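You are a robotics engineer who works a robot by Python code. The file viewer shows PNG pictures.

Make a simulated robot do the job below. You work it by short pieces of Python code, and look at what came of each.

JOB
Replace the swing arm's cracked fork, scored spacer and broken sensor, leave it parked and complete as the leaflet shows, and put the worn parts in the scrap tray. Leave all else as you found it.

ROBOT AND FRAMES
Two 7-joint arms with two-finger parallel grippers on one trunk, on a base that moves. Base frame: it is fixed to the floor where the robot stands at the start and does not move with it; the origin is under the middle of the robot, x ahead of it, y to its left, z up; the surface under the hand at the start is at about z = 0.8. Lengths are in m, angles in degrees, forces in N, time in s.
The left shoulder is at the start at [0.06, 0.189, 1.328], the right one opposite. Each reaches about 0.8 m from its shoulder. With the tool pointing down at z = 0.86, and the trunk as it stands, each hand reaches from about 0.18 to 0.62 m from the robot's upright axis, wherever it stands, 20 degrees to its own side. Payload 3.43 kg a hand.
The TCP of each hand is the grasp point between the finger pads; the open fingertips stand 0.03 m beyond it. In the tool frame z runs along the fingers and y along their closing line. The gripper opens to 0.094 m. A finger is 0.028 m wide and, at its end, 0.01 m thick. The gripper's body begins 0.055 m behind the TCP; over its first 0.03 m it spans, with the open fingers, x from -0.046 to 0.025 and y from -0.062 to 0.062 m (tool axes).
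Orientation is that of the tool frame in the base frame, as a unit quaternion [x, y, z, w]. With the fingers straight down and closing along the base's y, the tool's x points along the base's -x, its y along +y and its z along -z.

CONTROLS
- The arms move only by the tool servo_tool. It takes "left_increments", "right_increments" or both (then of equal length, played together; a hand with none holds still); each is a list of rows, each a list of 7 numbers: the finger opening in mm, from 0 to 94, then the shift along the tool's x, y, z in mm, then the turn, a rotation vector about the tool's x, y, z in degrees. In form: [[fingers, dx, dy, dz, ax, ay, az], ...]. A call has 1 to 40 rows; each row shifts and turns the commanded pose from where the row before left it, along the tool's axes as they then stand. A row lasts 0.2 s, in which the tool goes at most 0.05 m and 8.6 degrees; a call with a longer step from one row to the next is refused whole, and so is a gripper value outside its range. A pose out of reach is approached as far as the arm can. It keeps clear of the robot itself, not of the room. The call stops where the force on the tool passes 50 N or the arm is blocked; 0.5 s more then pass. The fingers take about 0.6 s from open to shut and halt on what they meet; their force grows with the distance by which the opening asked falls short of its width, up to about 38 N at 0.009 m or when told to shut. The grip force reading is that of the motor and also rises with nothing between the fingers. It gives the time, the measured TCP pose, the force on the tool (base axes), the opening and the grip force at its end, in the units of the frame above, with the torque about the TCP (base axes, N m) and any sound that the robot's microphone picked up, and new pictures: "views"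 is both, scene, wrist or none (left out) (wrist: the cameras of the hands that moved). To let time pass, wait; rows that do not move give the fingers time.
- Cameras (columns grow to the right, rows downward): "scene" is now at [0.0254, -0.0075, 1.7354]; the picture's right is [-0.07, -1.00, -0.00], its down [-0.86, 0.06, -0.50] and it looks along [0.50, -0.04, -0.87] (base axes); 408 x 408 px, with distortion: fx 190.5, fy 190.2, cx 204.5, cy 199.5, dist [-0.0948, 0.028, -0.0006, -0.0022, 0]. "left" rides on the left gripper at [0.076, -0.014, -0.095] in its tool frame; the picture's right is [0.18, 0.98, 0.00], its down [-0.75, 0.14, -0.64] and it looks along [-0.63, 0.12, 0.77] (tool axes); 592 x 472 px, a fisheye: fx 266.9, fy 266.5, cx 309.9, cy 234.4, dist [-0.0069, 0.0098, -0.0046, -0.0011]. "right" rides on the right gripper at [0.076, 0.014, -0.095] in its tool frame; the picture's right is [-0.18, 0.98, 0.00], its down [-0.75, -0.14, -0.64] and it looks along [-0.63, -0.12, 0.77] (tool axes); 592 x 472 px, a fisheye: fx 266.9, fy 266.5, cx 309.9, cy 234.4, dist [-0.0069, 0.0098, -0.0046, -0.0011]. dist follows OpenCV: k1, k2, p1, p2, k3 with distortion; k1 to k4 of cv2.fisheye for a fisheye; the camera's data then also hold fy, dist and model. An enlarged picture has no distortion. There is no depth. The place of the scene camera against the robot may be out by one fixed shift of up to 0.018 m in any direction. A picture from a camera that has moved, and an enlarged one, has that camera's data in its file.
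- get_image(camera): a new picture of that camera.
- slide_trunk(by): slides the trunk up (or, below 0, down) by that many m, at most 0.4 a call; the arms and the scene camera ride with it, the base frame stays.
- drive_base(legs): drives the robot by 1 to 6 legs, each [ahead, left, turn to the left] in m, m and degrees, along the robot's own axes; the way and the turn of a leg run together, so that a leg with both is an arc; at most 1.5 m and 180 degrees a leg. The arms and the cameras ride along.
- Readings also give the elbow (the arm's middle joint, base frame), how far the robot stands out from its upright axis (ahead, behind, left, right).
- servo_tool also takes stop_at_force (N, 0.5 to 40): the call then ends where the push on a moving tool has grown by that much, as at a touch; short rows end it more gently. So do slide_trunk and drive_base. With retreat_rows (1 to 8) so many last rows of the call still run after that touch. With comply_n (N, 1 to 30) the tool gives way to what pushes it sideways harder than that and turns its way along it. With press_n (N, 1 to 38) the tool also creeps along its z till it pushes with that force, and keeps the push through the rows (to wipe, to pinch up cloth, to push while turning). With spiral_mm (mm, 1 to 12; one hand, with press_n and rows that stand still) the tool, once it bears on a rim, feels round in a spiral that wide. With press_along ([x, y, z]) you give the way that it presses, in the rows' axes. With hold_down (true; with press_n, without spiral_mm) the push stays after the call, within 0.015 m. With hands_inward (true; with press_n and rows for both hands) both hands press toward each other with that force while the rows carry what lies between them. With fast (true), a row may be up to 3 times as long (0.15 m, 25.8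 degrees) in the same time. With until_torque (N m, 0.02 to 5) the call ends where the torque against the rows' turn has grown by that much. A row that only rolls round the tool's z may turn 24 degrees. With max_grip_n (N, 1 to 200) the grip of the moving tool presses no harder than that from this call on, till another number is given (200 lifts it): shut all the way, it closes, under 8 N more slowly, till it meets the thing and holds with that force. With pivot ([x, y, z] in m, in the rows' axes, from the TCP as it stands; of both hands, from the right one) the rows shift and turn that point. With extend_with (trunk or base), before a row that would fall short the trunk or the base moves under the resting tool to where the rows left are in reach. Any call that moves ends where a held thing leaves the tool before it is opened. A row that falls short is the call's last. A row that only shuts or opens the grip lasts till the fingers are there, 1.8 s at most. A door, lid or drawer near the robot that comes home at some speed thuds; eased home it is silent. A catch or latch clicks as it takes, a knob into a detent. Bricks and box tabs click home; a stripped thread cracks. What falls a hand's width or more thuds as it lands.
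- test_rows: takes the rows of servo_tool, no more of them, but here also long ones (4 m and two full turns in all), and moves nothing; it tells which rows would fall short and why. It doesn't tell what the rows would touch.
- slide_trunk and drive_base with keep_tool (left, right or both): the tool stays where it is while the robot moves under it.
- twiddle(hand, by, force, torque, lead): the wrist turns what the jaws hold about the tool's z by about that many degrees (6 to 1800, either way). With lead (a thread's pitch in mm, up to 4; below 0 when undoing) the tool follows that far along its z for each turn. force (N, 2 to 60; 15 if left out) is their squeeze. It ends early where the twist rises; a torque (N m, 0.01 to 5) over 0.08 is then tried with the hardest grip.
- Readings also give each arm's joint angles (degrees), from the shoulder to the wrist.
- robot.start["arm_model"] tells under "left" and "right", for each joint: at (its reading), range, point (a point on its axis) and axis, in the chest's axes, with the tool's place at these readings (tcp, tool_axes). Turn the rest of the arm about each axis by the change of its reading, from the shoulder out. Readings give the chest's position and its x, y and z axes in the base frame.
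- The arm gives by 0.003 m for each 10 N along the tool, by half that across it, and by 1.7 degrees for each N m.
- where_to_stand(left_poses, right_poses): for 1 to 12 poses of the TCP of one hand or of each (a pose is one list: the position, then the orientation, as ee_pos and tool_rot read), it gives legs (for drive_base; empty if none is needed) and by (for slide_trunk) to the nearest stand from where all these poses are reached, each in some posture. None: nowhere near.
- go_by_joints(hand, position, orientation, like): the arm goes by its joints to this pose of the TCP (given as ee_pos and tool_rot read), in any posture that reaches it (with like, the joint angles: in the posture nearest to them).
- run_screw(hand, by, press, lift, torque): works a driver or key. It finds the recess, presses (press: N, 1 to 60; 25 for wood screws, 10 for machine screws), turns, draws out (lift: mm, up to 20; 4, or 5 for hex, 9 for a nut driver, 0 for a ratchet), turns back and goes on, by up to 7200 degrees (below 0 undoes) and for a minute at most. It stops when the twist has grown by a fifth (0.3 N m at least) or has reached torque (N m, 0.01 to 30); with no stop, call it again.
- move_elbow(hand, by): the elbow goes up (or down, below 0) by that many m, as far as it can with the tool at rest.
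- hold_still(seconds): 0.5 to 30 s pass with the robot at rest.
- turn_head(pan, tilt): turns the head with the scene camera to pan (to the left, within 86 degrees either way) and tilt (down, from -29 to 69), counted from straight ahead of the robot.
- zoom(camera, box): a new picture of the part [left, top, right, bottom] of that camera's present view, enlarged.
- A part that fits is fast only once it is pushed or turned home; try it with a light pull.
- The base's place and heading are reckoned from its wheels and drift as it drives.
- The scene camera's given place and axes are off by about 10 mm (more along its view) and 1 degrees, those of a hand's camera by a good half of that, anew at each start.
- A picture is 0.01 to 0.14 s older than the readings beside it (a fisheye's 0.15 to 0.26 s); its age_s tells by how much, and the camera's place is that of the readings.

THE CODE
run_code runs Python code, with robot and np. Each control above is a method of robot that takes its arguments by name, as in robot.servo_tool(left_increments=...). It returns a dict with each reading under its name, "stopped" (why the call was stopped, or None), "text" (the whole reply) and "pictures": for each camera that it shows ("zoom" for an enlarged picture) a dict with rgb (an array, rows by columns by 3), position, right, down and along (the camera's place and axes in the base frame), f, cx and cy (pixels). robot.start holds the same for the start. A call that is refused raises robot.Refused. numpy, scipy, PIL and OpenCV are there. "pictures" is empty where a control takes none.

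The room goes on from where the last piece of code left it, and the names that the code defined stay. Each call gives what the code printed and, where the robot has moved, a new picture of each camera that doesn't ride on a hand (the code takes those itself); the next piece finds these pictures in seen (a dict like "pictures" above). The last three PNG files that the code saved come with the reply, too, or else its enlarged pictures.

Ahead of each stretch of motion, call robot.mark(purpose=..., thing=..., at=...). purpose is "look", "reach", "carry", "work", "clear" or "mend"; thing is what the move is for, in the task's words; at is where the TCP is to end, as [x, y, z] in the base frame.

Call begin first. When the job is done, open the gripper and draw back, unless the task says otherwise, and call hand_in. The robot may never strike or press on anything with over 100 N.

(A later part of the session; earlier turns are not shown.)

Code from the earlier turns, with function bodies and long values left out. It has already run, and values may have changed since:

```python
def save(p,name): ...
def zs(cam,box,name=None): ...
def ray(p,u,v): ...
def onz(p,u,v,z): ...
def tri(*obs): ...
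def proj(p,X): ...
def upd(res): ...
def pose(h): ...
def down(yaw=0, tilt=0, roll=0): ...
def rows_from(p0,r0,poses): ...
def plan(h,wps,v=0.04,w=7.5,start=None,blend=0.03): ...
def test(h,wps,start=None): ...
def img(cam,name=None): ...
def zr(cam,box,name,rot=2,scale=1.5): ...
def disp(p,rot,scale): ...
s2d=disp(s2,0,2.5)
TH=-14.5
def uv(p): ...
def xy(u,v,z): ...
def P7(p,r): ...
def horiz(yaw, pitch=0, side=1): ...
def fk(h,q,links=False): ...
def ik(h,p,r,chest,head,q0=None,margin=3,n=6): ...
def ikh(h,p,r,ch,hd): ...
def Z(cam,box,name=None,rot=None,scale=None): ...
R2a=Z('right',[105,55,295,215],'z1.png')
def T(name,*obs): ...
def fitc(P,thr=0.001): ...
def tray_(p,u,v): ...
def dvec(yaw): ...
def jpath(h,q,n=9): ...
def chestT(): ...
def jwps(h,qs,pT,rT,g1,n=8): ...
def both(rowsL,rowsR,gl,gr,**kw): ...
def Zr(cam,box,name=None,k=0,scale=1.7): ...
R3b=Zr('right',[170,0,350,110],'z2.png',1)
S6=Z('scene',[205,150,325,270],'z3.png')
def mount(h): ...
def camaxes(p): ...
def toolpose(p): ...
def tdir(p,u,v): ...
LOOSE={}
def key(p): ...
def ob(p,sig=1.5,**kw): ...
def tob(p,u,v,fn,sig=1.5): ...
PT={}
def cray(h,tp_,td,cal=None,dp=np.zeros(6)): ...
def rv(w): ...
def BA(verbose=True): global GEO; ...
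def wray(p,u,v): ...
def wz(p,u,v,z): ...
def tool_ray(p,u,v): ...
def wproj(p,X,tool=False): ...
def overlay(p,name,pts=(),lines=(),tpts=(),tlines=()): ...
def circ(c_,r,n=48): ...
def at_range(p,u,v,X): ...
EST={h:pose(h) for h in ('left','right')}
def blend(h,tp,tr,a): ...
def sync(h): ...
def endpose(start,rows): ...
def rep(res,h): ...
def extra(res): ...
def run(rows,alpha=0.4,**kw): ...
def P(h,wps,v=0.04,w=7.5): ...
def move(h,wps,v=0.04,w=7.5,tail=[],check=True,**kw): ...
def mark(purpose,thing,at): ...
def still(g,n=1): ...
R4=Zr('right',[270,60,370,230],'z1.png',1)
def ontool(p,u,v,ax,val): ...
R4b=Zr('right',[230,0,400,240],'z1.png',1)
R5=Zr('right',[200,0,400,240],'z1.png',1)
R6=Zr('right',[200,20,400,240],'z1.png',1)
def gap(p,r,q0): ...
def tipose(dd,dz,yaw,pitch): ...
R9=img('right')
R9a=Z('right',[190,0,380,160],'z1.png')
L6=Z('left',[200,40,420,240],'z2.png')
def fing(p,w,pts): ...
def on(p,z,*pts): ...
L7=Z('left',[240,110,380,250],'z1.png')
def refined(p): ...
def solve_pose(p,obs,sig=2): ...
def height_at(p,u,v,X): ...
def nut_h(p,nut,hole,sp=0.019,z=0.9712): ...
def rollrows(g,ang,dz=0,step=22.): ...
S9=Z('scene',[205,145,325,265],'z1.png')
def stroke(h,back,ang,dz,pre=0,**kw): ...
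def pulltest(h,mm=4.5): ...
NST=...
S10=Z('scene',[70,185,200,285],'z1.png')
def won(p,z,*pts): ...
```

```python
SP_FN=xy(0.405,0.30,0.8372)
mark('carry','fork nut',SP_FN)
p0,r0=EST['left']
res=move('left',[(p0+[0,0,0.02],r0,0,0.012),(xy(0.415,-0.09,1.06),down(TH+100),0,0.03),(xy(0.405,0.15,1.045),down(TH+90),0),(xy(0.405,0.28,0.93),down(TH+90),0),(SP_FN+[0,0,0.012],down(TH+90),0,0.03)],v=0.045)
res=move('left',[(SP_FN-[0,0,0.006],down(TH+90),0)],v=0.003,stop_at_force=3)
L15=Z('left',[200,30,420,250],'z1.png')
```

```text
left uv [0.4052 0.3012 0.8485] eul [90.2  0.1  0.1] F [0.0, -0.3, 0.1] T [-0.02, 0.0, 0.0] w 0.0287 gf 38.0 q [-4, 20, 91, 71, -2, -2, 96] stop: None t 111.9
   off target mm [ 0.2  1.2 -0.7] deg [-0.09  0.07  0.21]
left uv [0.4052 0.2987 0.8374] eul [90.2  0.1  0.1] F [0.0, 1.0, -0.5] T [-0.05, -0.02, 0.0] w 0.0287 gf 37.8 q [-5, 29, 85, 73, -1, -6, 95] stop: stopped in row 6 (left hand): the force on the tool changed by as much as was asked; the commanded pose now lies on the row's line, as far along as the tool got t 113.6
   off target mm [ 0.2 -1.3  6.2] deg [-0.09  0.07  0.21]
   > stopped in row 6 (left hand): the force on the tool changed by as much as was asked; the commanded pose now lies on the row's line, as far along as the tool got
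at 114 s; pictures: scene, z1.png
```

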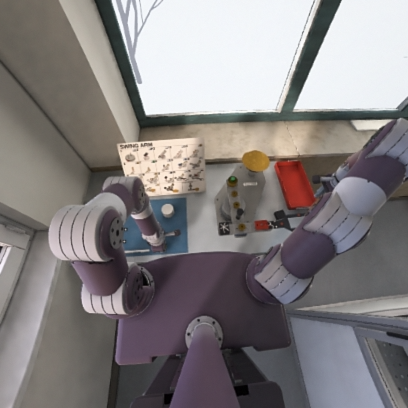

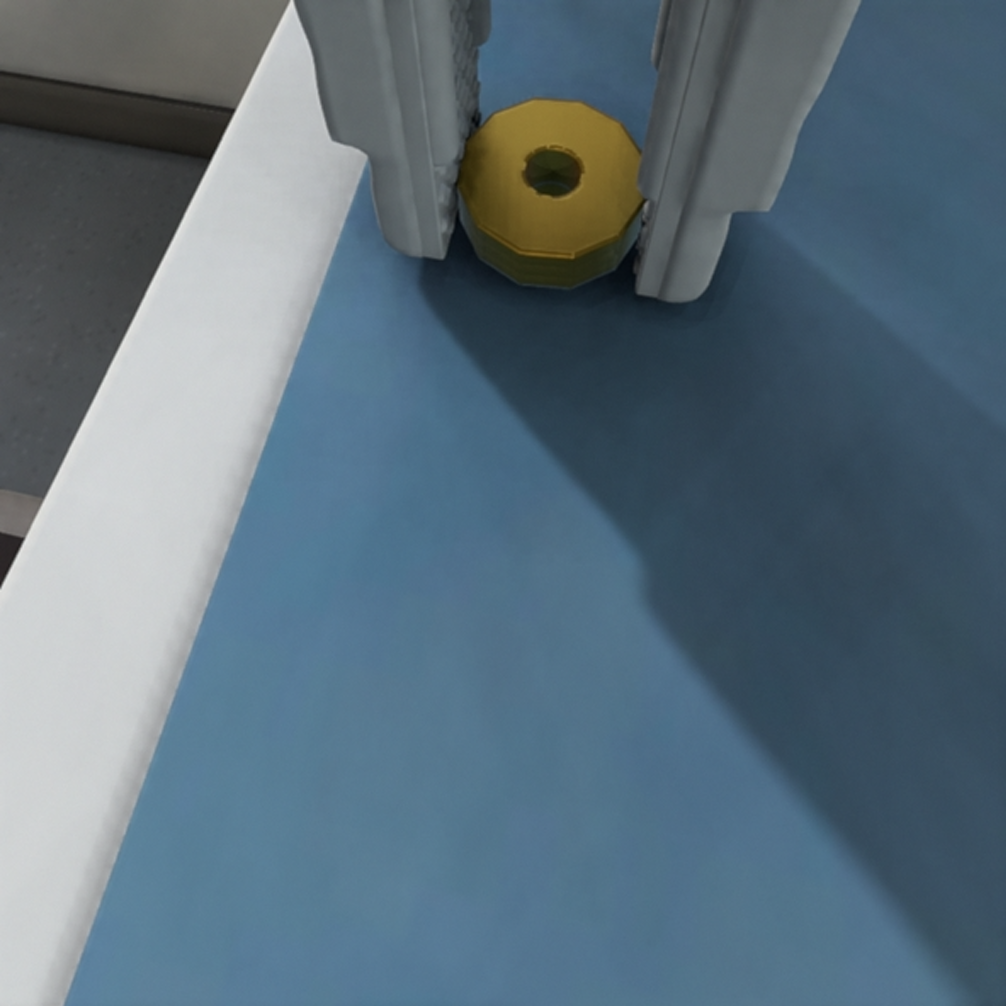

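```python
FN_SET=(EST['left'][0].copy(),EST['left'][1])
p0,r0=EST['left']
mark('clear','fork nut',p0+[0,0,0.05])
res=run({'left':still(42,1)})
CLz=0.9712
hov=xy(0.4225,-0.1422,1.03)
mark('reach','clamp',xy(0.4225,-0.1422,0.9955))
res=move('left',[(p0+[0,0,0.04],r0,44,0.025),(xy(0.41,0.22,1.0),down(TH+90),56),(xy(0.42,0.08,1.055),down(TH+90),56),(xy(0.4225,-0.11,1.05),down(TH+91),56),(hov,down(TH+91),56,0.025)],v=0.045,tail=still(56,2))
L16=Z('left',[200,20,420,240],'z1.png'); L16b=Z('left',[255,95,365,205],'z2.png')
```

```text
left uv [0.4049 0.3013 0.8382] eul [90.2  0.   0. ] F [0.3, 0.3, 0.0] T [0.01, -0.01, -0.04] w 0.0418 gf 0.1 q [-4, 29, 85, 73, 0, -6, 95] stop: None t 114.3
   off target mm [-0.4  2.6  0.8] deg [ 0.09 -0.07  0.  ]
left uv [ 0.4212 -0.1427  1.0303] eul [90.9 -0.2  0. ] F [0.2, 0.6, -0.3] T [-0.01, -0.01, 0.01] w 0.0558 gf 0.1 q [-64, 50, 24, 56, 0, 50, 154] stop: None t 117.8
   off target mm [-1.3 -0.5  0.3] deg [ 0.16  0.02 -0.15]
at 118 s; pictures: scene, z1.png, z2.png
```

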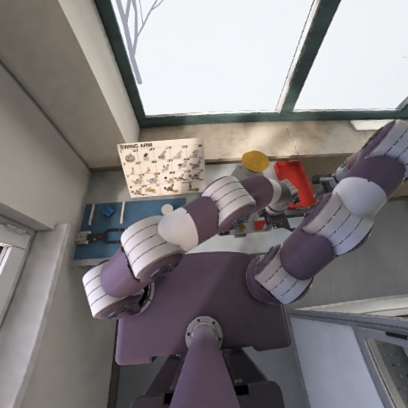

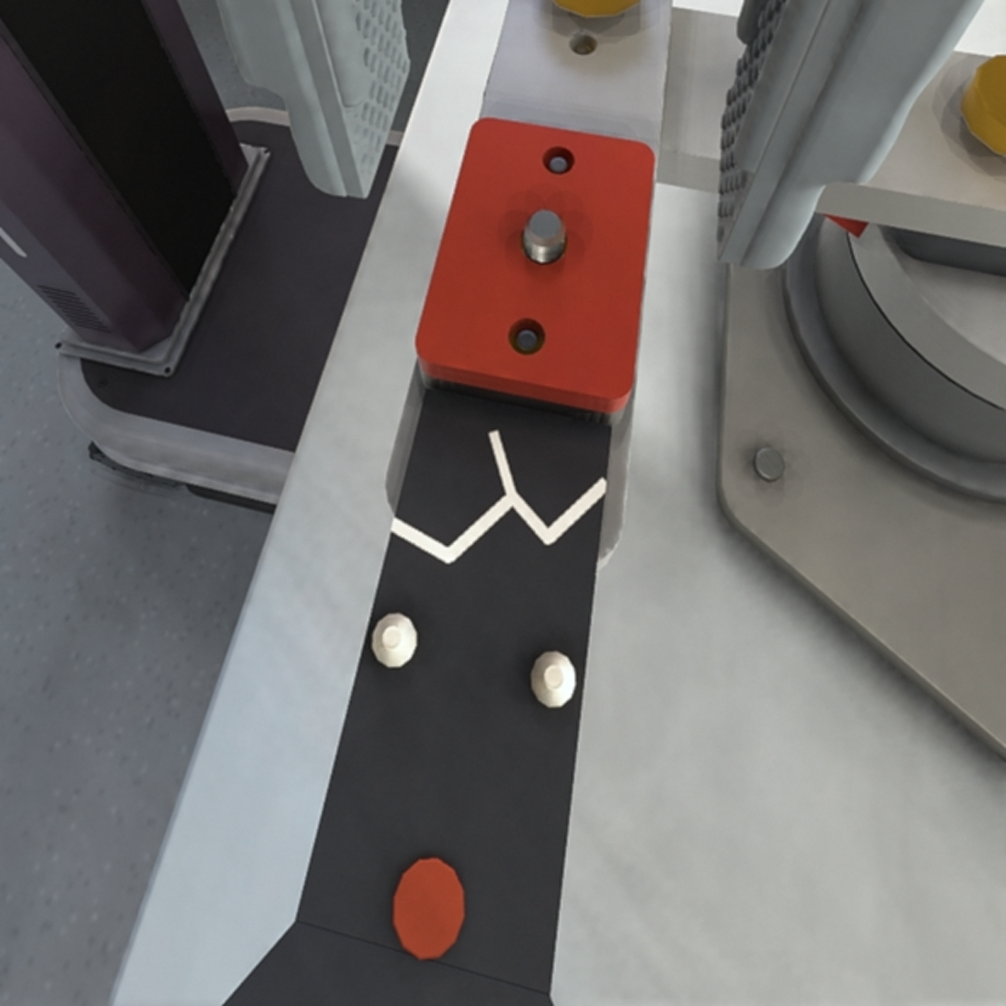

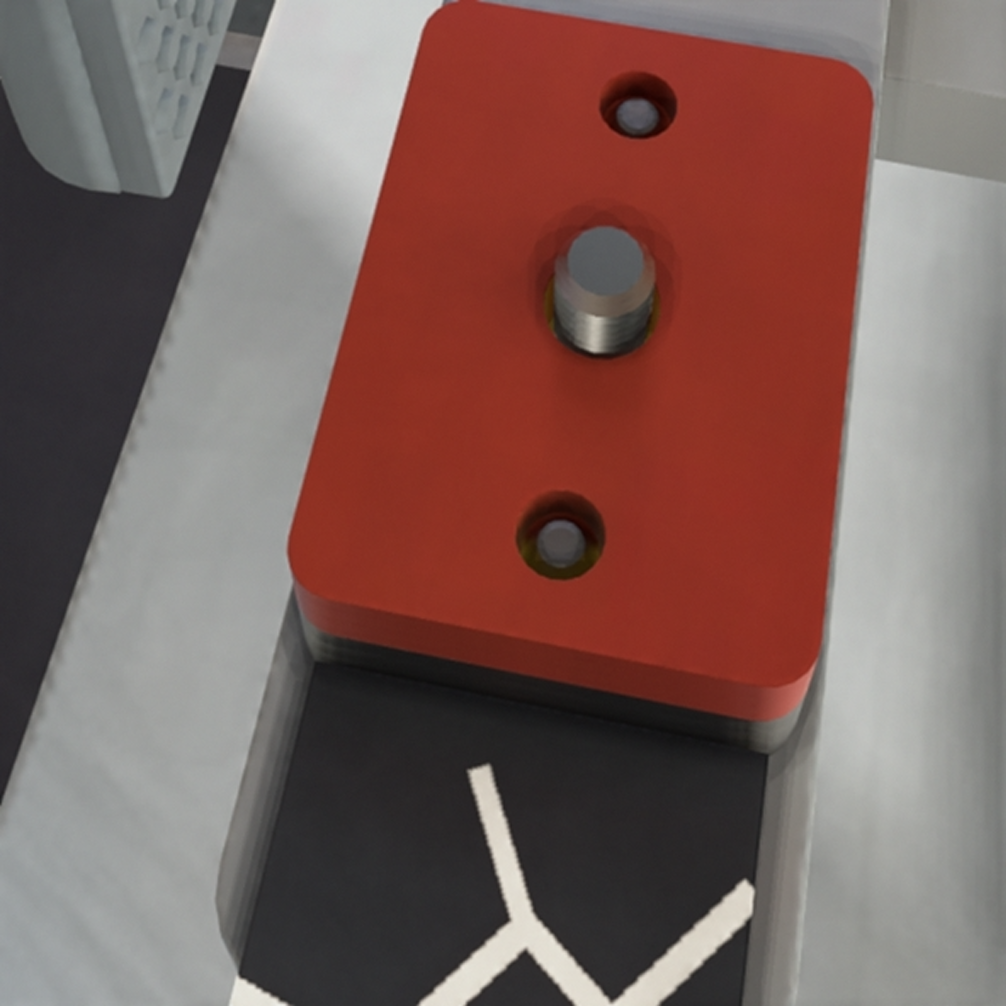

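```python
for p in (R3b,R5,R6,R4b,R9a,L6,L7): LOOSE[key(p)]=[0.0008]*3+[np.radians(0.15)]*3
ob(L16,bolt1=(769,463)); BA(verbose=('clamp','bar','pad','fork','crack'))
hl,hr=won(L16b,PT['clampL'][2],(638,104),(561,535)); cc=(hl+hr)/2
def ang(a,b): return np.degrees(np.arctan2(*(b-a)[[1,0]]))
print(hl,hr,cc,np.linalg.norm(hl-hr),ang(hl,hr))
print('stud top',height_at(L16b,605,260,xy(*cc)))
e=wz(L16b,560,645,PT['clampL'][2]); print('edge',uv(e),height_at(L16b,558,682,e),height_at(L16b,556,718,e))
print('fork pins',won(L16,0.9607,(391,636),(554,676)),'pad',won(L16,0.957,(428,907)),'barR',won(L16,0.9535,(583,43)))
print('tool',uv(refined(L16)[0]))
```

```text
left [ 2.1  6.3 -3.7] [-0.36 -0.31 -0.46] +- [0.5 0.2 0.7] [0.08 0.1  0.12]
right [-3.  -1.4 -5. ] [-0.06  0.01 -0.2 ] +- [0.4 0.3 0.6] [0.1  0.11 0.1 ]
scene [ -3.6 -11.6 -34.8] [-0.85  0.57  0.19] +- [3.6 3.5 3.1] [0.22 0.24 0.16]
geo [ 13.8  29.7  24.2  21.8 -64.3   1.1]
res 0.45 tool res [1.4 0.5 1.5 2.3 1.1 0.9 0.7 0.2 0.4 0.4 0.3 0.5 0.8 0.3 0.9 0.6 0.5 0.3]
outliers []
barL [ 0.42   -0.039   0.9562] [1.6 2.  8.1]
barR [ 0.4208 -0.0779  0.9523] [0.4 0.4 1.3]
clampL [ 0.4206 -0.1248  0.9705] [0.3 0.4 0.8]
clampR [ 0.4204 -0.163   0.971 ] [0.5 0.4 0.8]
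crack [ 0.4222 -0.1868  0.9559] [0.4 0.4 0.6]
forknut [ 0.4205 -0.1437  0.9859] [0.3 0.4 0.7]
padF [ 0.4527 -0.3282  0.9566] [0.7 0.7 0.8]
padR [ 0.4202 -0.2386  0.9571] [0.5 0.6 0.7]
[ 0.4217 -0.1245  0.9705] [ 0.4223 -0.1627  0.9705] [ 0.422  -0.1436  0.9705] 0.03819353436484846 -89.07217912006925
stud top [ 0.4219 -0.1436  0.9781]
edge [ 0.4237 -0.1706  0.9705] [ 0.4237 -0.1706  0.9621] [ 0.4237 -0.1706  0.9532]
fork pins [[ 0.4098 -0.2105  0.9607]
 [ 0.436  -0.2101  0.9607]] pad [[ 0.4233 -0.2389  0.957 ]] barR [[ 0.4212 -0.0781  0.9535]]
tool [ 0.4219 -0.1428  1.0307]
at 118 s; pictures: none, as the robot has not moved
```

```python
def vsync(p):
    h=p['cam']; t,r=refined(p); EST[h]=((t+EST[h][0])/2,EST[h][1])
vsync(L16)
gCL=xy(0.422,-0.1436,0.9945); rCL=down(TH+90.9)
res=move('left',[(gCL,rCL,48)],v=0.012,tail=still(48,2))
L17=Z('left',[240,110,380,250],'z1.png')
def tz(p,z,*pts): return np.array([ontool(p,u,v,2,z)*1000 for u,v in pts])
def pair(p,a,b,D,z0=0.02):
    """two points D apart on a plane square to the tool: depth, middle and heading in the tool frame"""
    A,B=tz(p,z0,a,b); oz=tool_ray(p,*a)[0][2]; z=oz+(z0-oz)*D*1000/np.linalg.norm(A-B); A,B=tz(p,z,a,b)
    return (A+B)/2,np.degrees(np.arctan2((B-A)[1],(B-A)[0]))
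print(uv(toolpose(L17)[0]))
```

```text
left uv [ 0.4222 -0.145   0.9938] eul [90.9 -0.  -0.3] F [0.8, -0.5, 0.1] T [0.01, 0.0, 0.03] w 0.0477 gf 0.1 q [-64, 55, 24, 54, 0, 46, 155] stop: None t 120.1
   off target mm [ 0.2 -1.4 -0.7] deg [ 0.04 -0.32  0.04]
[ 0.4218 -0.1448  0.9941]
at 120 s; pictures: scene, z1.png
```

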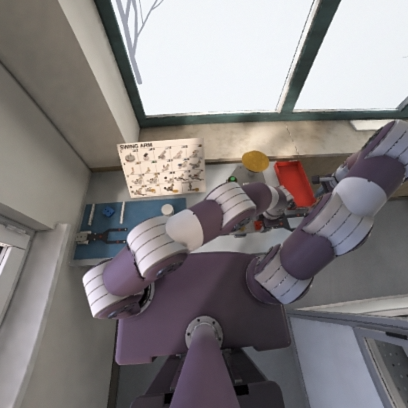

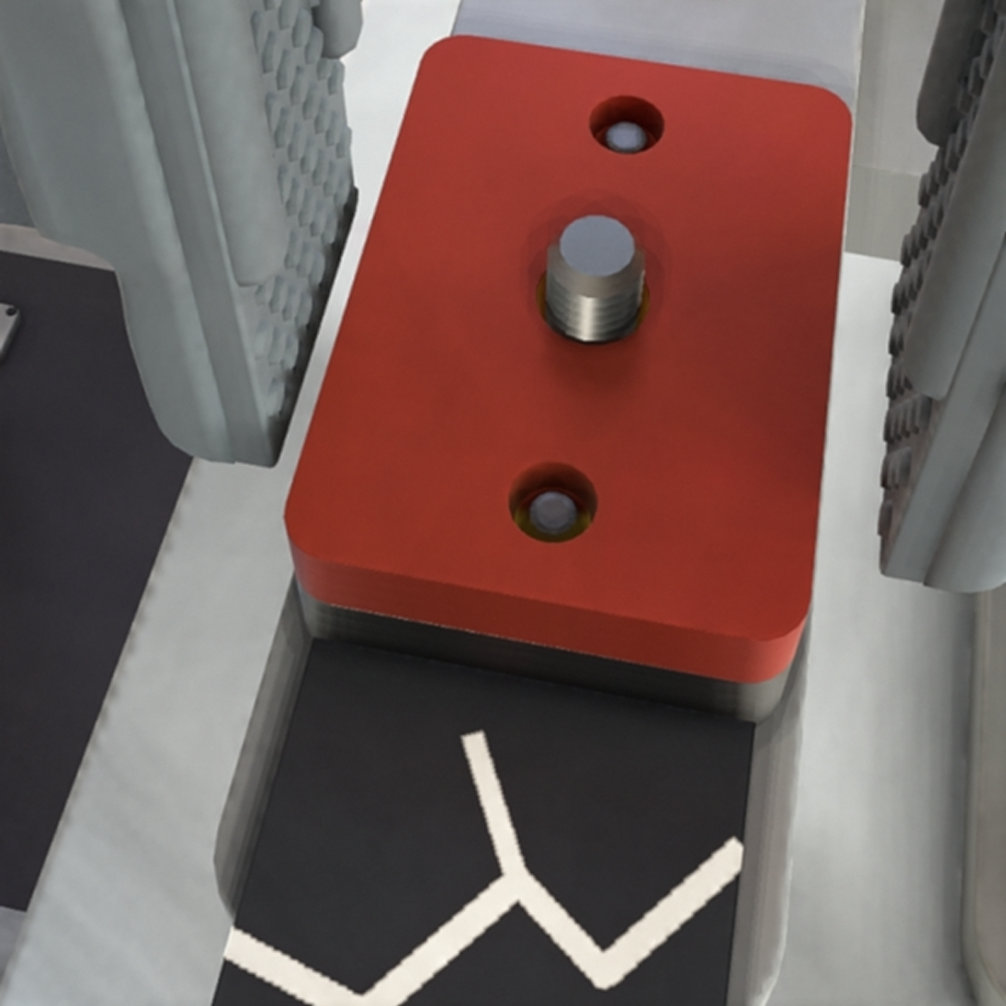

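```python
print(pair(L17,(626,125),(553,502),0.038))
res=run({'left':still(0,1)+still(0,1)},max_grip_n=25)
CL_PICK=(EST['left'][0].copy(),EST['left'][1]); L18=Z('left',[240,110,380,250],'z1.png')
SP_CL=xy(0.407,0.222,0.8335)
mark('carry','clamp',SP_CL)
p0,r0=EST['left']
res=move('left',[(p0+[0,0,0.028],r0,0)],v=0.005,stop_at_force=8,tail=still(0,1))
L19=Z('left',[200,20,420,240],'z2.png')
```

```text
(array([-2.4583,  1.1383, 21.7093]), np.float64(-0.04323595763309313))
left uv [ 0.4224 -0.1452  0.9938] eul [90.9  0.1 -0.1] F [-0.6, -0.1, -0.9] T [0.05, 0.02, 0.05] w 0.0389 gf 22.6 q [-63, 55, 24, 54, 0, 47, 154] stop: None t 121.3
   off target mm [ 0.3 -1.  -0.4] deg [-0.09  0.04 -0.06]
left uv [ 0.4221 -0.1423  1.0221] eul [90.9  0.1 -0.2] F [0.3, -0.3, -0.1] T [-0.03, -0.02, -0.01] w 0.0389 gf 22.2 q [-63, 51, 24, 56, 0, 48, 154] stop: None t 123.0
   off target mm [-0.1  2.3  0. ] deg [-0.12 -0.07 -0.04]
at 123 s; pictures: scene, z1.png, z2.png
```

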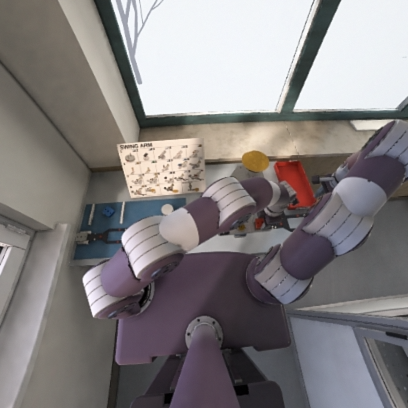

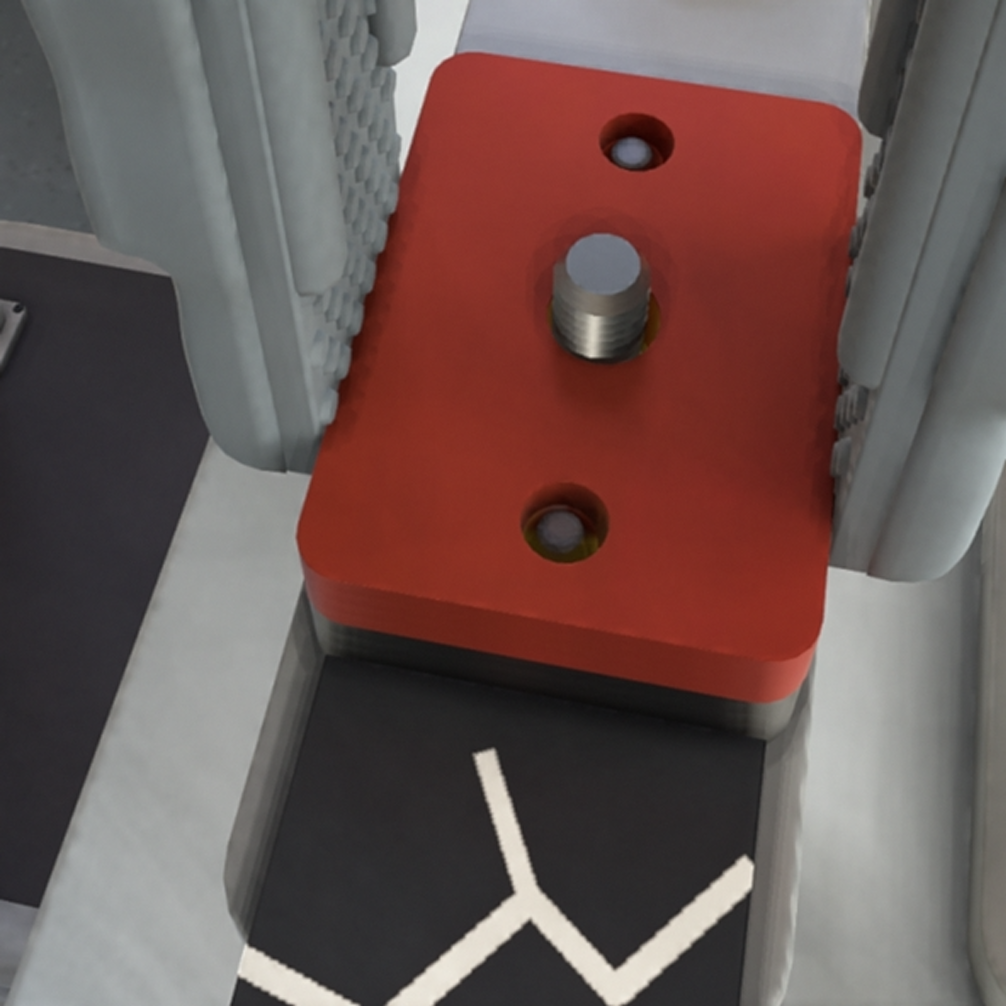

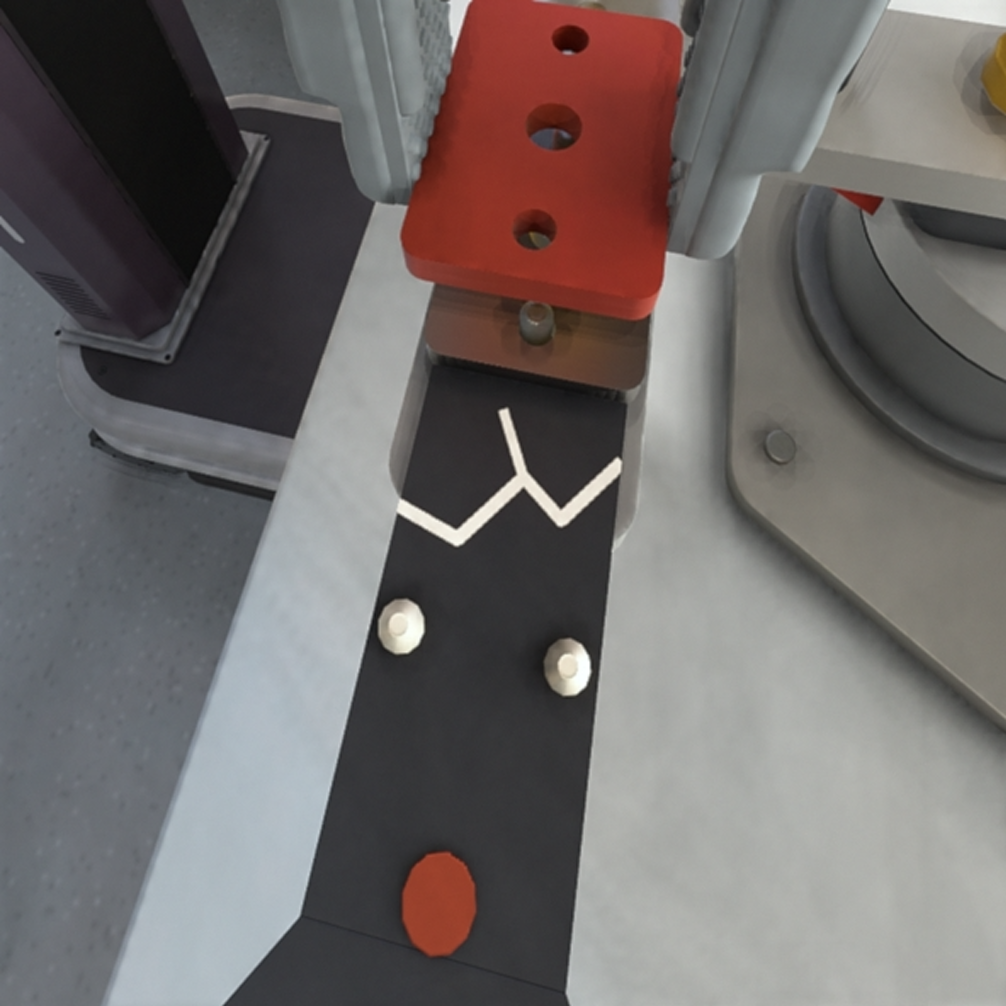

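```python
p0,r0=EST['left']; rS=down(TH+90)
rl=P('left',[(xy(0.418,-0.10,1.055),r0,0,0.03),(xy(0.407,0.14,1.045),rS,0),(xy(0.407,0.215,0.94),rS,0),(SP_CL+[0,0,0.012],rS,0,0.03)],v=0.045)
rFK=down(TH-89.1)
rr=still(40,4)+P('right',[(xy(0.425,-0.19,1.05),rFK,54),(xy(0.4222,-0.152,1.02),rFK,54,0.02)],v=0.035)
print(len(rl),len(rr),robot.test_rows(left_increments=rl+still(0,len(rr)-len(rl)),right_increments=rr+still(54,len(rl)-len(rr)))['text'])
res=run({'left':rl,'right':rr})
res=move('left',[(SP_CL-[0,0,0.006],rS,0)],v=0.003,stop_at_force=3)
L20=Z('left',[200,20,420,240],'z1.png')
R11=Z('right',[200,20,420,240],'z2.png')
```

```text
15 14 every row is in reach
left uv [0.4061 0.2224 0.8454] eul [89.9  0.   0. ] F [0.7, 0.0, -0.7] T [0.0, 0.04, 0.04] w 0.0389 gf 22.6 q [-24, 22, 87, 71, -2, 0, 116] stop: None t 127.0
   off target mm [-0.9  0.4 -0.1] deg [-0.    0.   -0.13]
right uv [ 0.423  -0.1526  1.0214] eul [-89.3  -0.1  -0.1] F [0.4, 0.6, 1.2] T [-0.02, -0.01, -0.01] w 0.0535 gf 0.1 q [22, 29, 11, 138, -2, 1, 70] stop: None t 127.0
   off target mm [ 0.8 -0.6  1.4] deg [-0.09  0.07 -0.21]
left uv [0.4055 0.2241 0.8343] eul [89.9  0.   0.2] F [0.2, -0.1, -0.4] T [0.03, 0.02, -0.02] w 0.0389 gf 22.9 q [-24, 32, 78, 75, 0, -5, 114] stop: stopped in row 6 (left hand): the force on the tool changed by as much as was asked; the commanded pose now lies on the row's line, as far along as the tool got t 128.7
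   off target mm [-1.5  2.1  6.8] deg [-0.02  0.16 -0.13]
   > stopped in row 6 (left hand): the force on the tool changed by as much as was asked; the commanded pose now lies on the row's line, as far along as the tool got
at 129 s; pictures: scene, z1.png, z2.png
```

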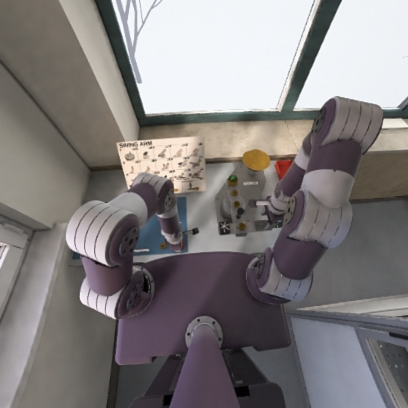

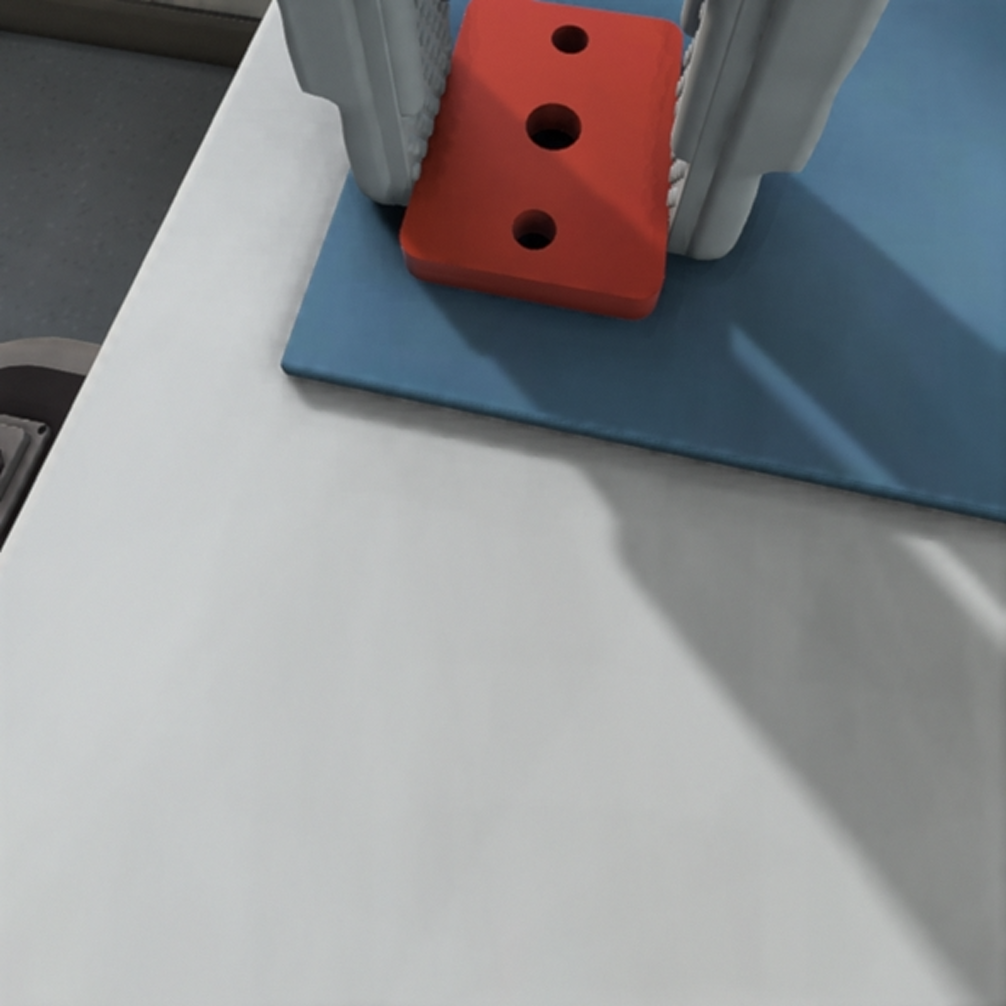

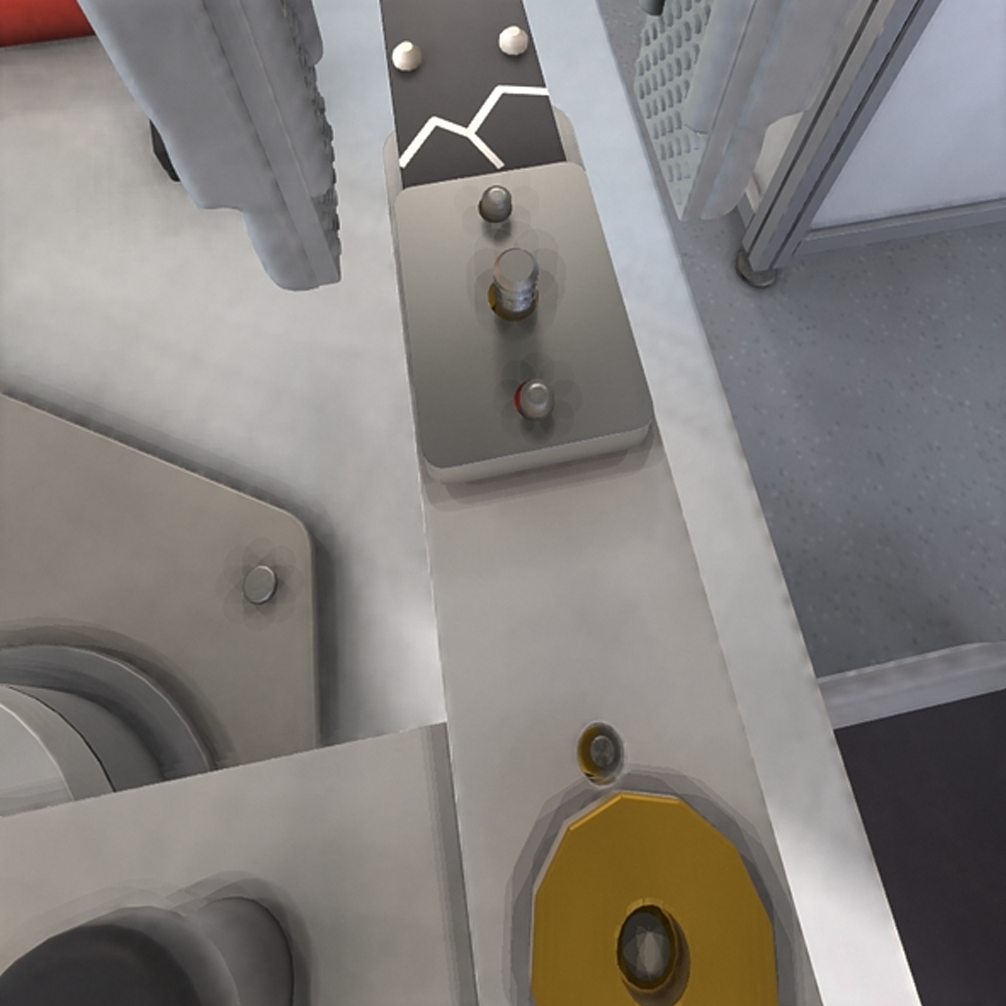

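```python
CL_SET=(EST['left'][0].copy(),EST['left'][1])
ob(R11,bolt1=(260,584),midnut=(652,948)); BA(verbose=('mid',))
print('stud',won(R11,0.978,(515,265)),'pins',won(R11,0.968,(497,194),(537,392)),'barR',won(R11,0.953,(601,753)))
print('root edges',won(R11,0.9622,(397,215),(421,440),(585,175),(650,410),(450,466),(630,433)))
print('bar edges',won(R11,0.953,(428,530),(445,720),(672,490),(735,700)))
vsync(R11)
gFK=xy(0.4222,-0.152,0.9848)
mark('reach','cracked fork',gFK)
p0,r0=EST['left']
rl=still(52,2)+plan('left',[(p0+[0,0,0.04],r0,0,0.02),(xy(0.415,0.26,1.0),r0,0)],start=EST['left'])[0]
for w_ in rl: w_[0]=52
rr=P('right',[(gFK,rFK,49)],v=0.012)+still(49,2)
res=run({'left':rl,'right':rr})
R12=Z('right',[235,110,385,260],'z1.png'); print(uv(toolpose(R12)[0]))
```

```text
left [ 2.   6.3 -3.7] [-0.36 -0.29 -0.45] +- [0.5 0.2 0.7] [0.07 0.1  0.12]
right [-3.1 -1.4 -5. ] [-0.09 -0.02 -0.18] +- [0.4 0.3 0.6] [0.09 0.1  0.1 ]
scene [ -3.5 -12.  -35.2] [-0.85  0.56  0.22] +- [3.6 3.5 3.1] [0.22 0.24 0.16]
geo [ 13.7  29.5  24.4  21.7 -64.5   1. ]
res 0.44 tool res [1.4 0.4 1.5 2.3 1.3 0.9 0.7 0.2 0.4 0.4 0.3 0.4 0.8 0.2 0.7 0.7 0.5 0.3]
outliers []
midnut [ 0.421  -0.0586  0.9684] [0.3 0.4 0.8]
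stud [[ 0.4227 -0.1428  0.978 ]] pins [[ 0.4227 -0.1624  0.968 ]
 [ 0.4222 -0.1243  0.968 ]] barR [[ 0.4215 -0.0768  0.953 ]]
root edges [[ 0.4428 -0.1642  0.9622]
 [ 0.4426 -0.1216  0.9622]
 [ 0.4034 -0.1667  0.9622]
 [ 0.4029 -0.1197  0.9622]
 [ 0.4383 -0.1168  0.9622]
 [ 0.4073 -0.1167  0.9622]]
bar edges [[ 0.4434 -0.1098  0.953 ]
 [ 0.4438 -0.0845  0.953 ]
 [ 0.4009 -0.1086  0.953 ]
 [ 0.3999 -0.0793  0.953 ]]
left uv [0.4157 0.26   0.9986] eul [89.9  0.   0.2] F [-0.7, 0.4, 0.3] T [0.0, -0.02, 0.02] w 0.0522 gf 0.0 q [-14, -5, 65, 108, 0, 13, 104] stop: None t 131.5
   off target mm [ 0.7 -0.  -1.4] deg [-0. -0.  0.]
right uv [ 0.4226 -0.1528  0.9842] eul [-89.3   0.1  -0.3] F [0.5, 0.4, -0.2] T [0.04, 0.0, 0.03] w 0.0493 gf 0.1 q [22, 34, 15, 134, 0, -3, 68] stop: None t 131.5
   off target mm [ 0.4 -0.8 -0.6] deg [ 0.05  0.25 -0.21]
[ 0.4233 -0.1525  0.9846]
at 132 s; pictures: scene, z1.png
```

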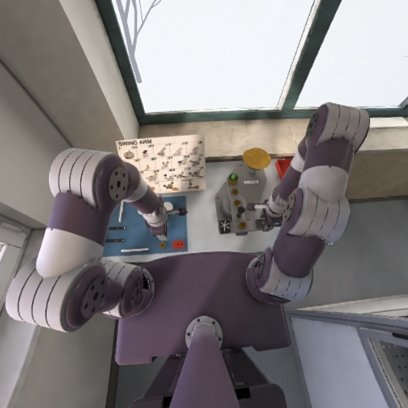

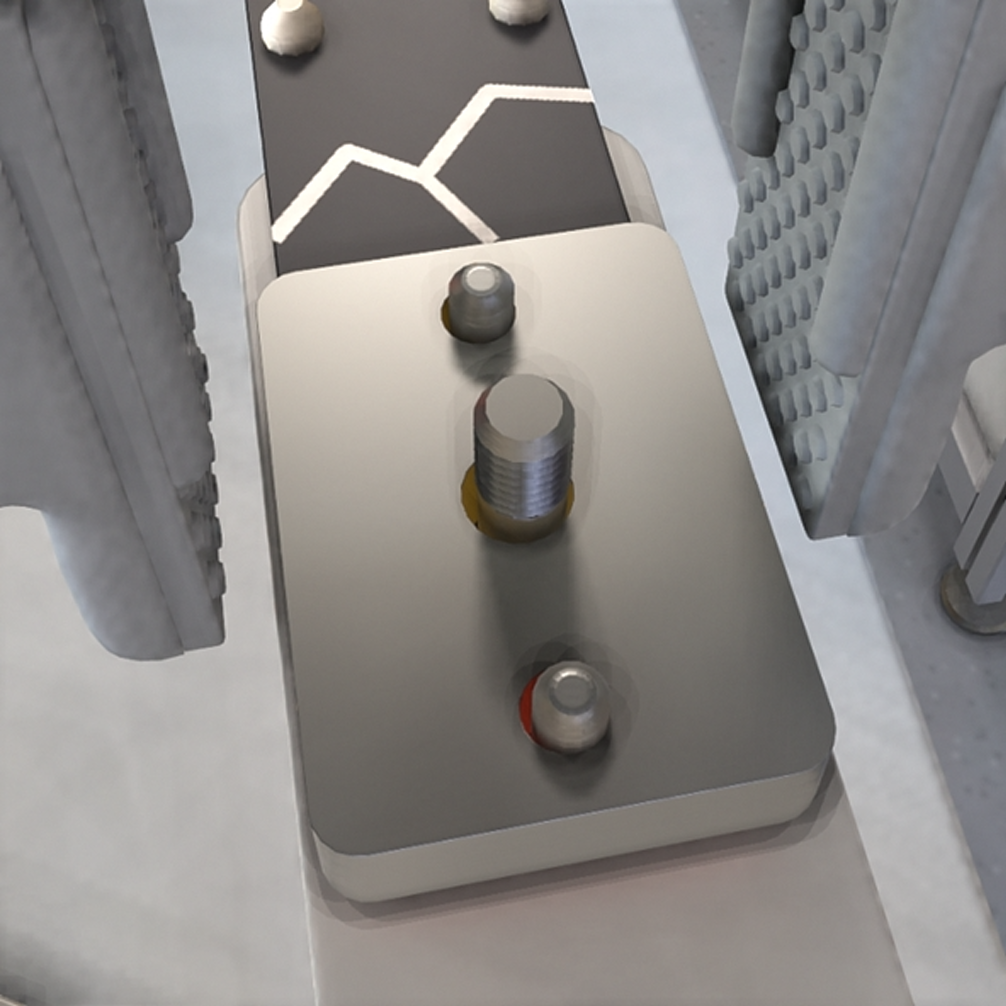

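```python
e=wz(R12,570,818,0.9622); print('root bottom',height_at(R12,570,866,e))
res=run({'right':still(0,2)})
assert res['right_grip_width']<0.041
mark('carry','cracked fork',xy(0.595,-0.43,0.836))
p0,r0=EST['right']
res=move('right',[(p0+[0,0,0.036],r0,0)],v=0.005,stop_at_force=10,tail=still(0,3)); print(res.get('right_mean force'))
R13=Z('right',[200,20,420,270],'z1.png')
S11=Z('scene',[215,145,335,265],'z2.png')
```

```text
root bottom [ 0.4231 -0.1169  0.9508]
right uv [ 0.4222 -0.1528  0.9844] eul [-89.1   0.1   0.1] F [-0.9, -0.2, 0.4] T [0.04, 0.03, 0.02] w 0.0392 gf 37.7 q [22, 34, 15, 135, -2, -4, 69] stop: None t 132.3
   off target mm [-0.2 -0.5 -0.2] deg [ 0.07 -0.17  0.04]
right uv [ 0.4224 -0.1526  1.0197] eul [-89.1   0.1   0.1] F [-0.4, -0.5, -2.2] T [0.03, 0.0, -0.02] w 0.0392 gf 37.8 q [22, 30, 8, 140, 1, 2, 66] stop: None t 134.9
   off target mm [ 0.1 -0.1 -0.8] deg [ 0.04 -0.1   0.02]
[-0.07, -0.37, -1.51]
at 135 s; pictures: scene, z1.png, z2.png
```

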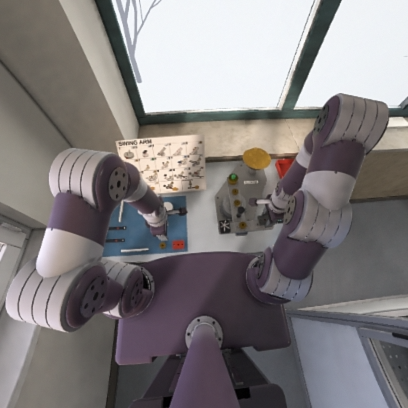

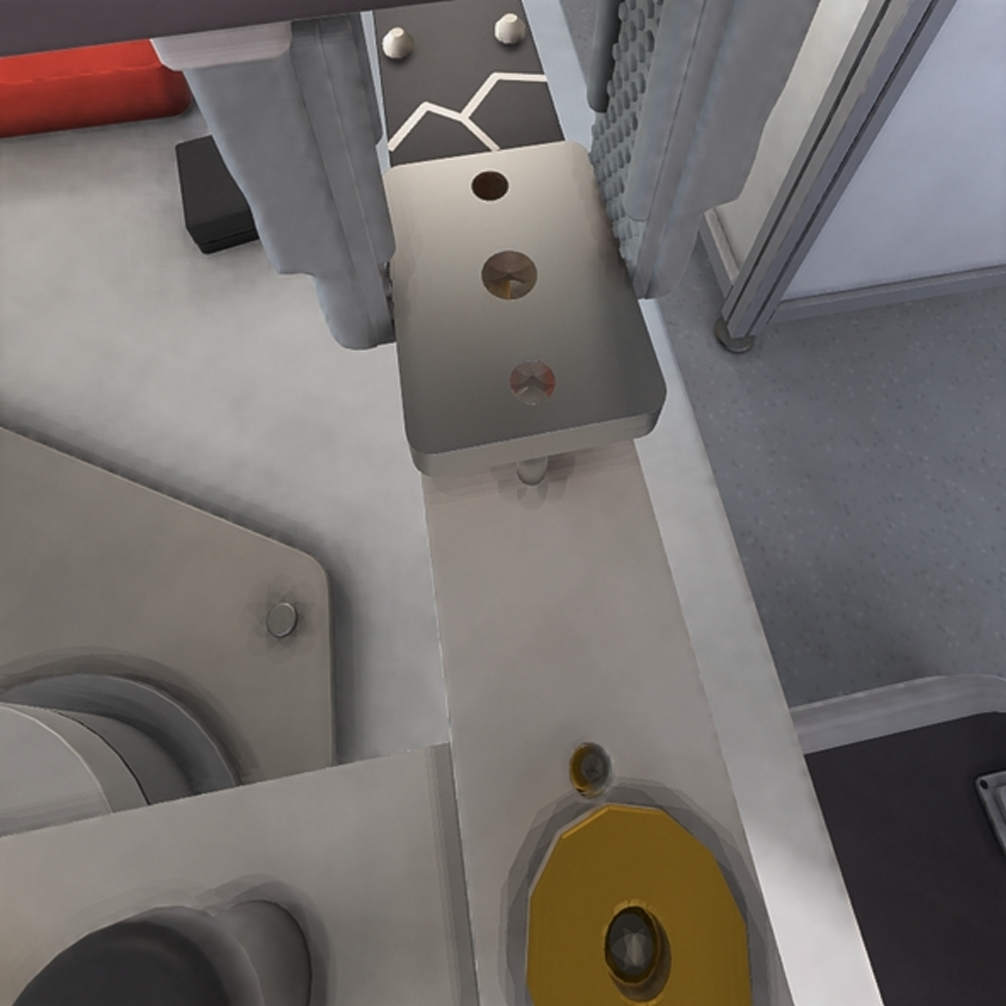

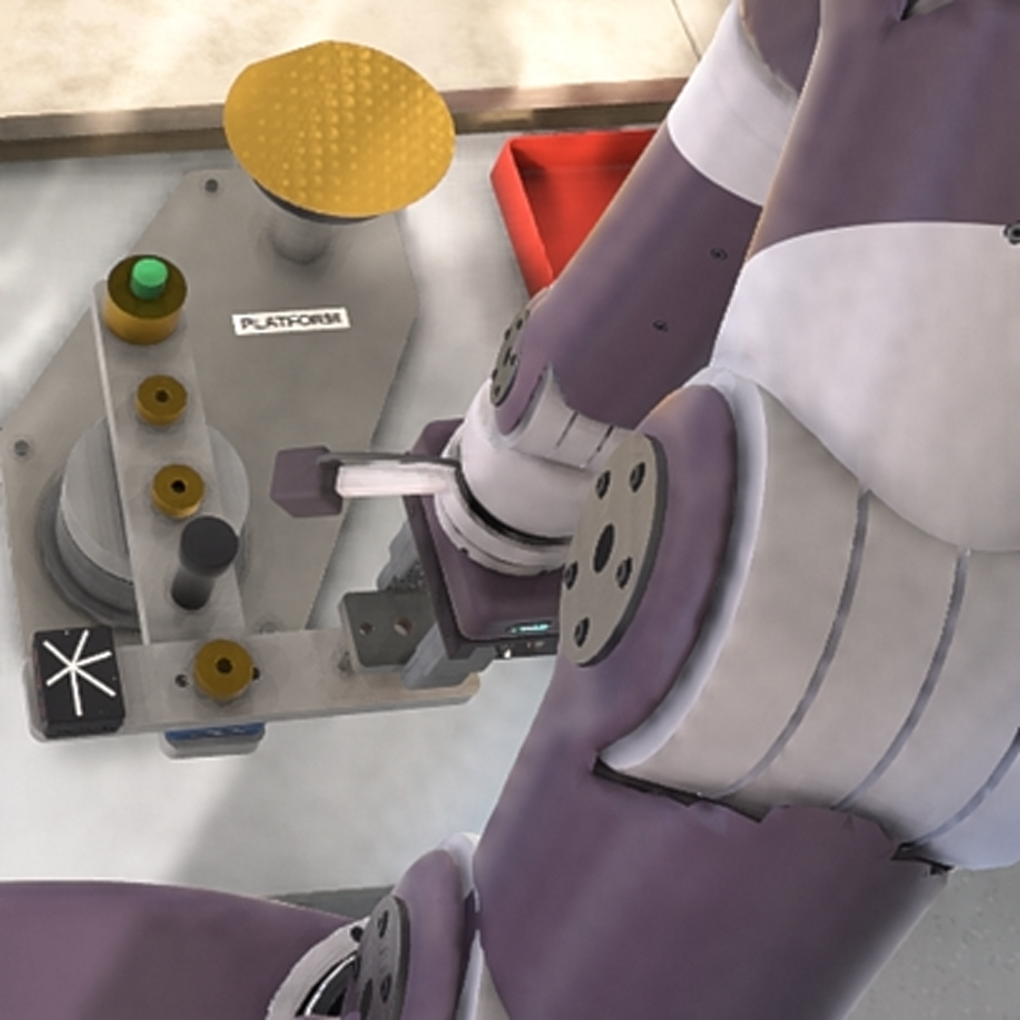

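```python
ob(S9,2,bolt3=(288,204),trFL=(586,155),trFR=(789,145)); ob(S6,2,trFL=(557,156),trFR=(753,145),trNR=(897,497),trNL=(668,514))
ob(R2a,3,trNR=(595,92)); ob(R5,3,trFL=(820,638)); ob(R4b,3,trFL=(799,622),trNL=(930,730)); ob(R4,3,trNL=(918,915))
R9f=disp(R9,2,2); R9f['tcp']=R9a['tcp']; R9f['cam']='right'
BA(verbose=('tr',))
SP_FK=xy(0.604,-0.404,0.836); rT=down(TH-7)
p0,r0=EST['right']
wp=[(xy(0.45,-0.22,1.03),down(TH-75),0),(xy(0.58,-0.39,0.97),down(TH-15),0),(SP_FK+[0,0,0.06],rT,0),(SP_FK+[0,0,0.012],rT,0,0.025)]
print(robot.test_rows(right_increments=P('right',wp+[(SP_FK-[0,0,0.005],rT,0)]))['text'])
```

```text
left [ 2.   6.4 -3.7] [-0.36 -0.29 -0.45] +- [0.5 0.2 0.7] [0.07 0.1  0.12]
right [-3.1 -1.4 -5. ] [-0.09 -0.02 -0.17] +- [0.4 0.3 0.6] [0.09 0.1  0.1 ]
scene [ -4.3 -11.7 -34.8] [-0.84  0.6   0.2 ] +- [3.3 3.3 3. ] [0.2  0.22 0.16]
geo [ 13.7  29.5  24.3  21.6 -64.5   1. ]
res 0.46 tool res [1.4 0.5 1.5 2.3 1.3 0.9 0.7 0.2 0.4 0.4 0.3 0.4 0.8 0.2 0.7 0.7 0.5 0.3]
outliers []
trFL [ 0.859  -0.3711  0.8424] [3.1 2.4 2.6]
trFR [ 0.8428 -0.511   0.8612] [38.6 59.1 66.3]
trNL [ 0.5563 -0.3689  0.8385] [2.1 1.7 1.5]
trNR [ 0.5597 -0.5315  0.8315] [ 3.5 11.3 12.3]
every row is in reach
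at 135 s; pictures: scene
```

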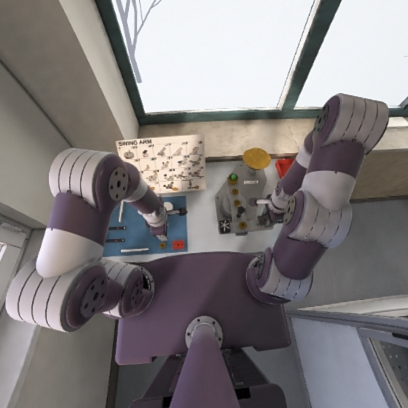

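```python
SP_FK=xy(0.606,-0.415,0.838); rT=down(TH-6,0,-5)
wp=[(xy(0.45,-0.22,1.03),down(TH-75),0),(xy(0.575,-0.39,0.97),down(TH-14,0,-7),0),(SP_FK+[0,0,0.06],down(TH-6,0,-7),0),(SP_FK+[0,0,0.014],rT,0,0.025)]
t=robot.test_rows(right_increments=P('right',wp+[(SP_FK-[0,0,0.006],rT,0)]))['text']; print(t); assert t.startswith('every')
mark('carry','cracked fork',SP_FK)
res=move('right',wp)
res=move('right',[(SP_FK-[0,0,0.006],rT,0)],v=0.003,stop_at_force=3)
R14=img('right'); save(disp(R14,2,2),'z1.png'); S12=Z('scene',[235,145,335,245],'z2.png')
```

```text
every row is in reach
right uv [ 0.6063 -0.414   0.854 ] eul [-5.9  0.1 -5.1] F [-0.2, -0.8, -1.5] T [-0.01, 0.03, 0.01] w 0.0392 gf 37.6 q [39, 94, -9, 50, -7, 42, -28] stop: None t 138.5
   off target mm [0.3 1.  2. ] deg [-0.13  0.14  0.08]
right uv [ 0.6055 -0.4152  0.8402] eul [-5.8 -0.5 -4.9] F [1.4, -0.7, -0.9] T [-0.03, -0.13, -0.01] w 0.0392 gf 38.1 q [39, 96, -8, 48, -6, 42, -29] stop: stopped in row 6 (right hand): the force on the tool changed by as much as was asked; the commanded pose now lies on the row's line, as far along as the tool got t 140.3
   off target mm [-0.5 -0.2  8.2] deg [ 0.03 -0.54  0.22]
   > stopped in row 6 (right hand): the force on the tool changed by as much as was asked; the commanded pose now lies on the row's line, as far along as the tool got
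at 140 s; pictures: scene, z1.png, z2.png
```

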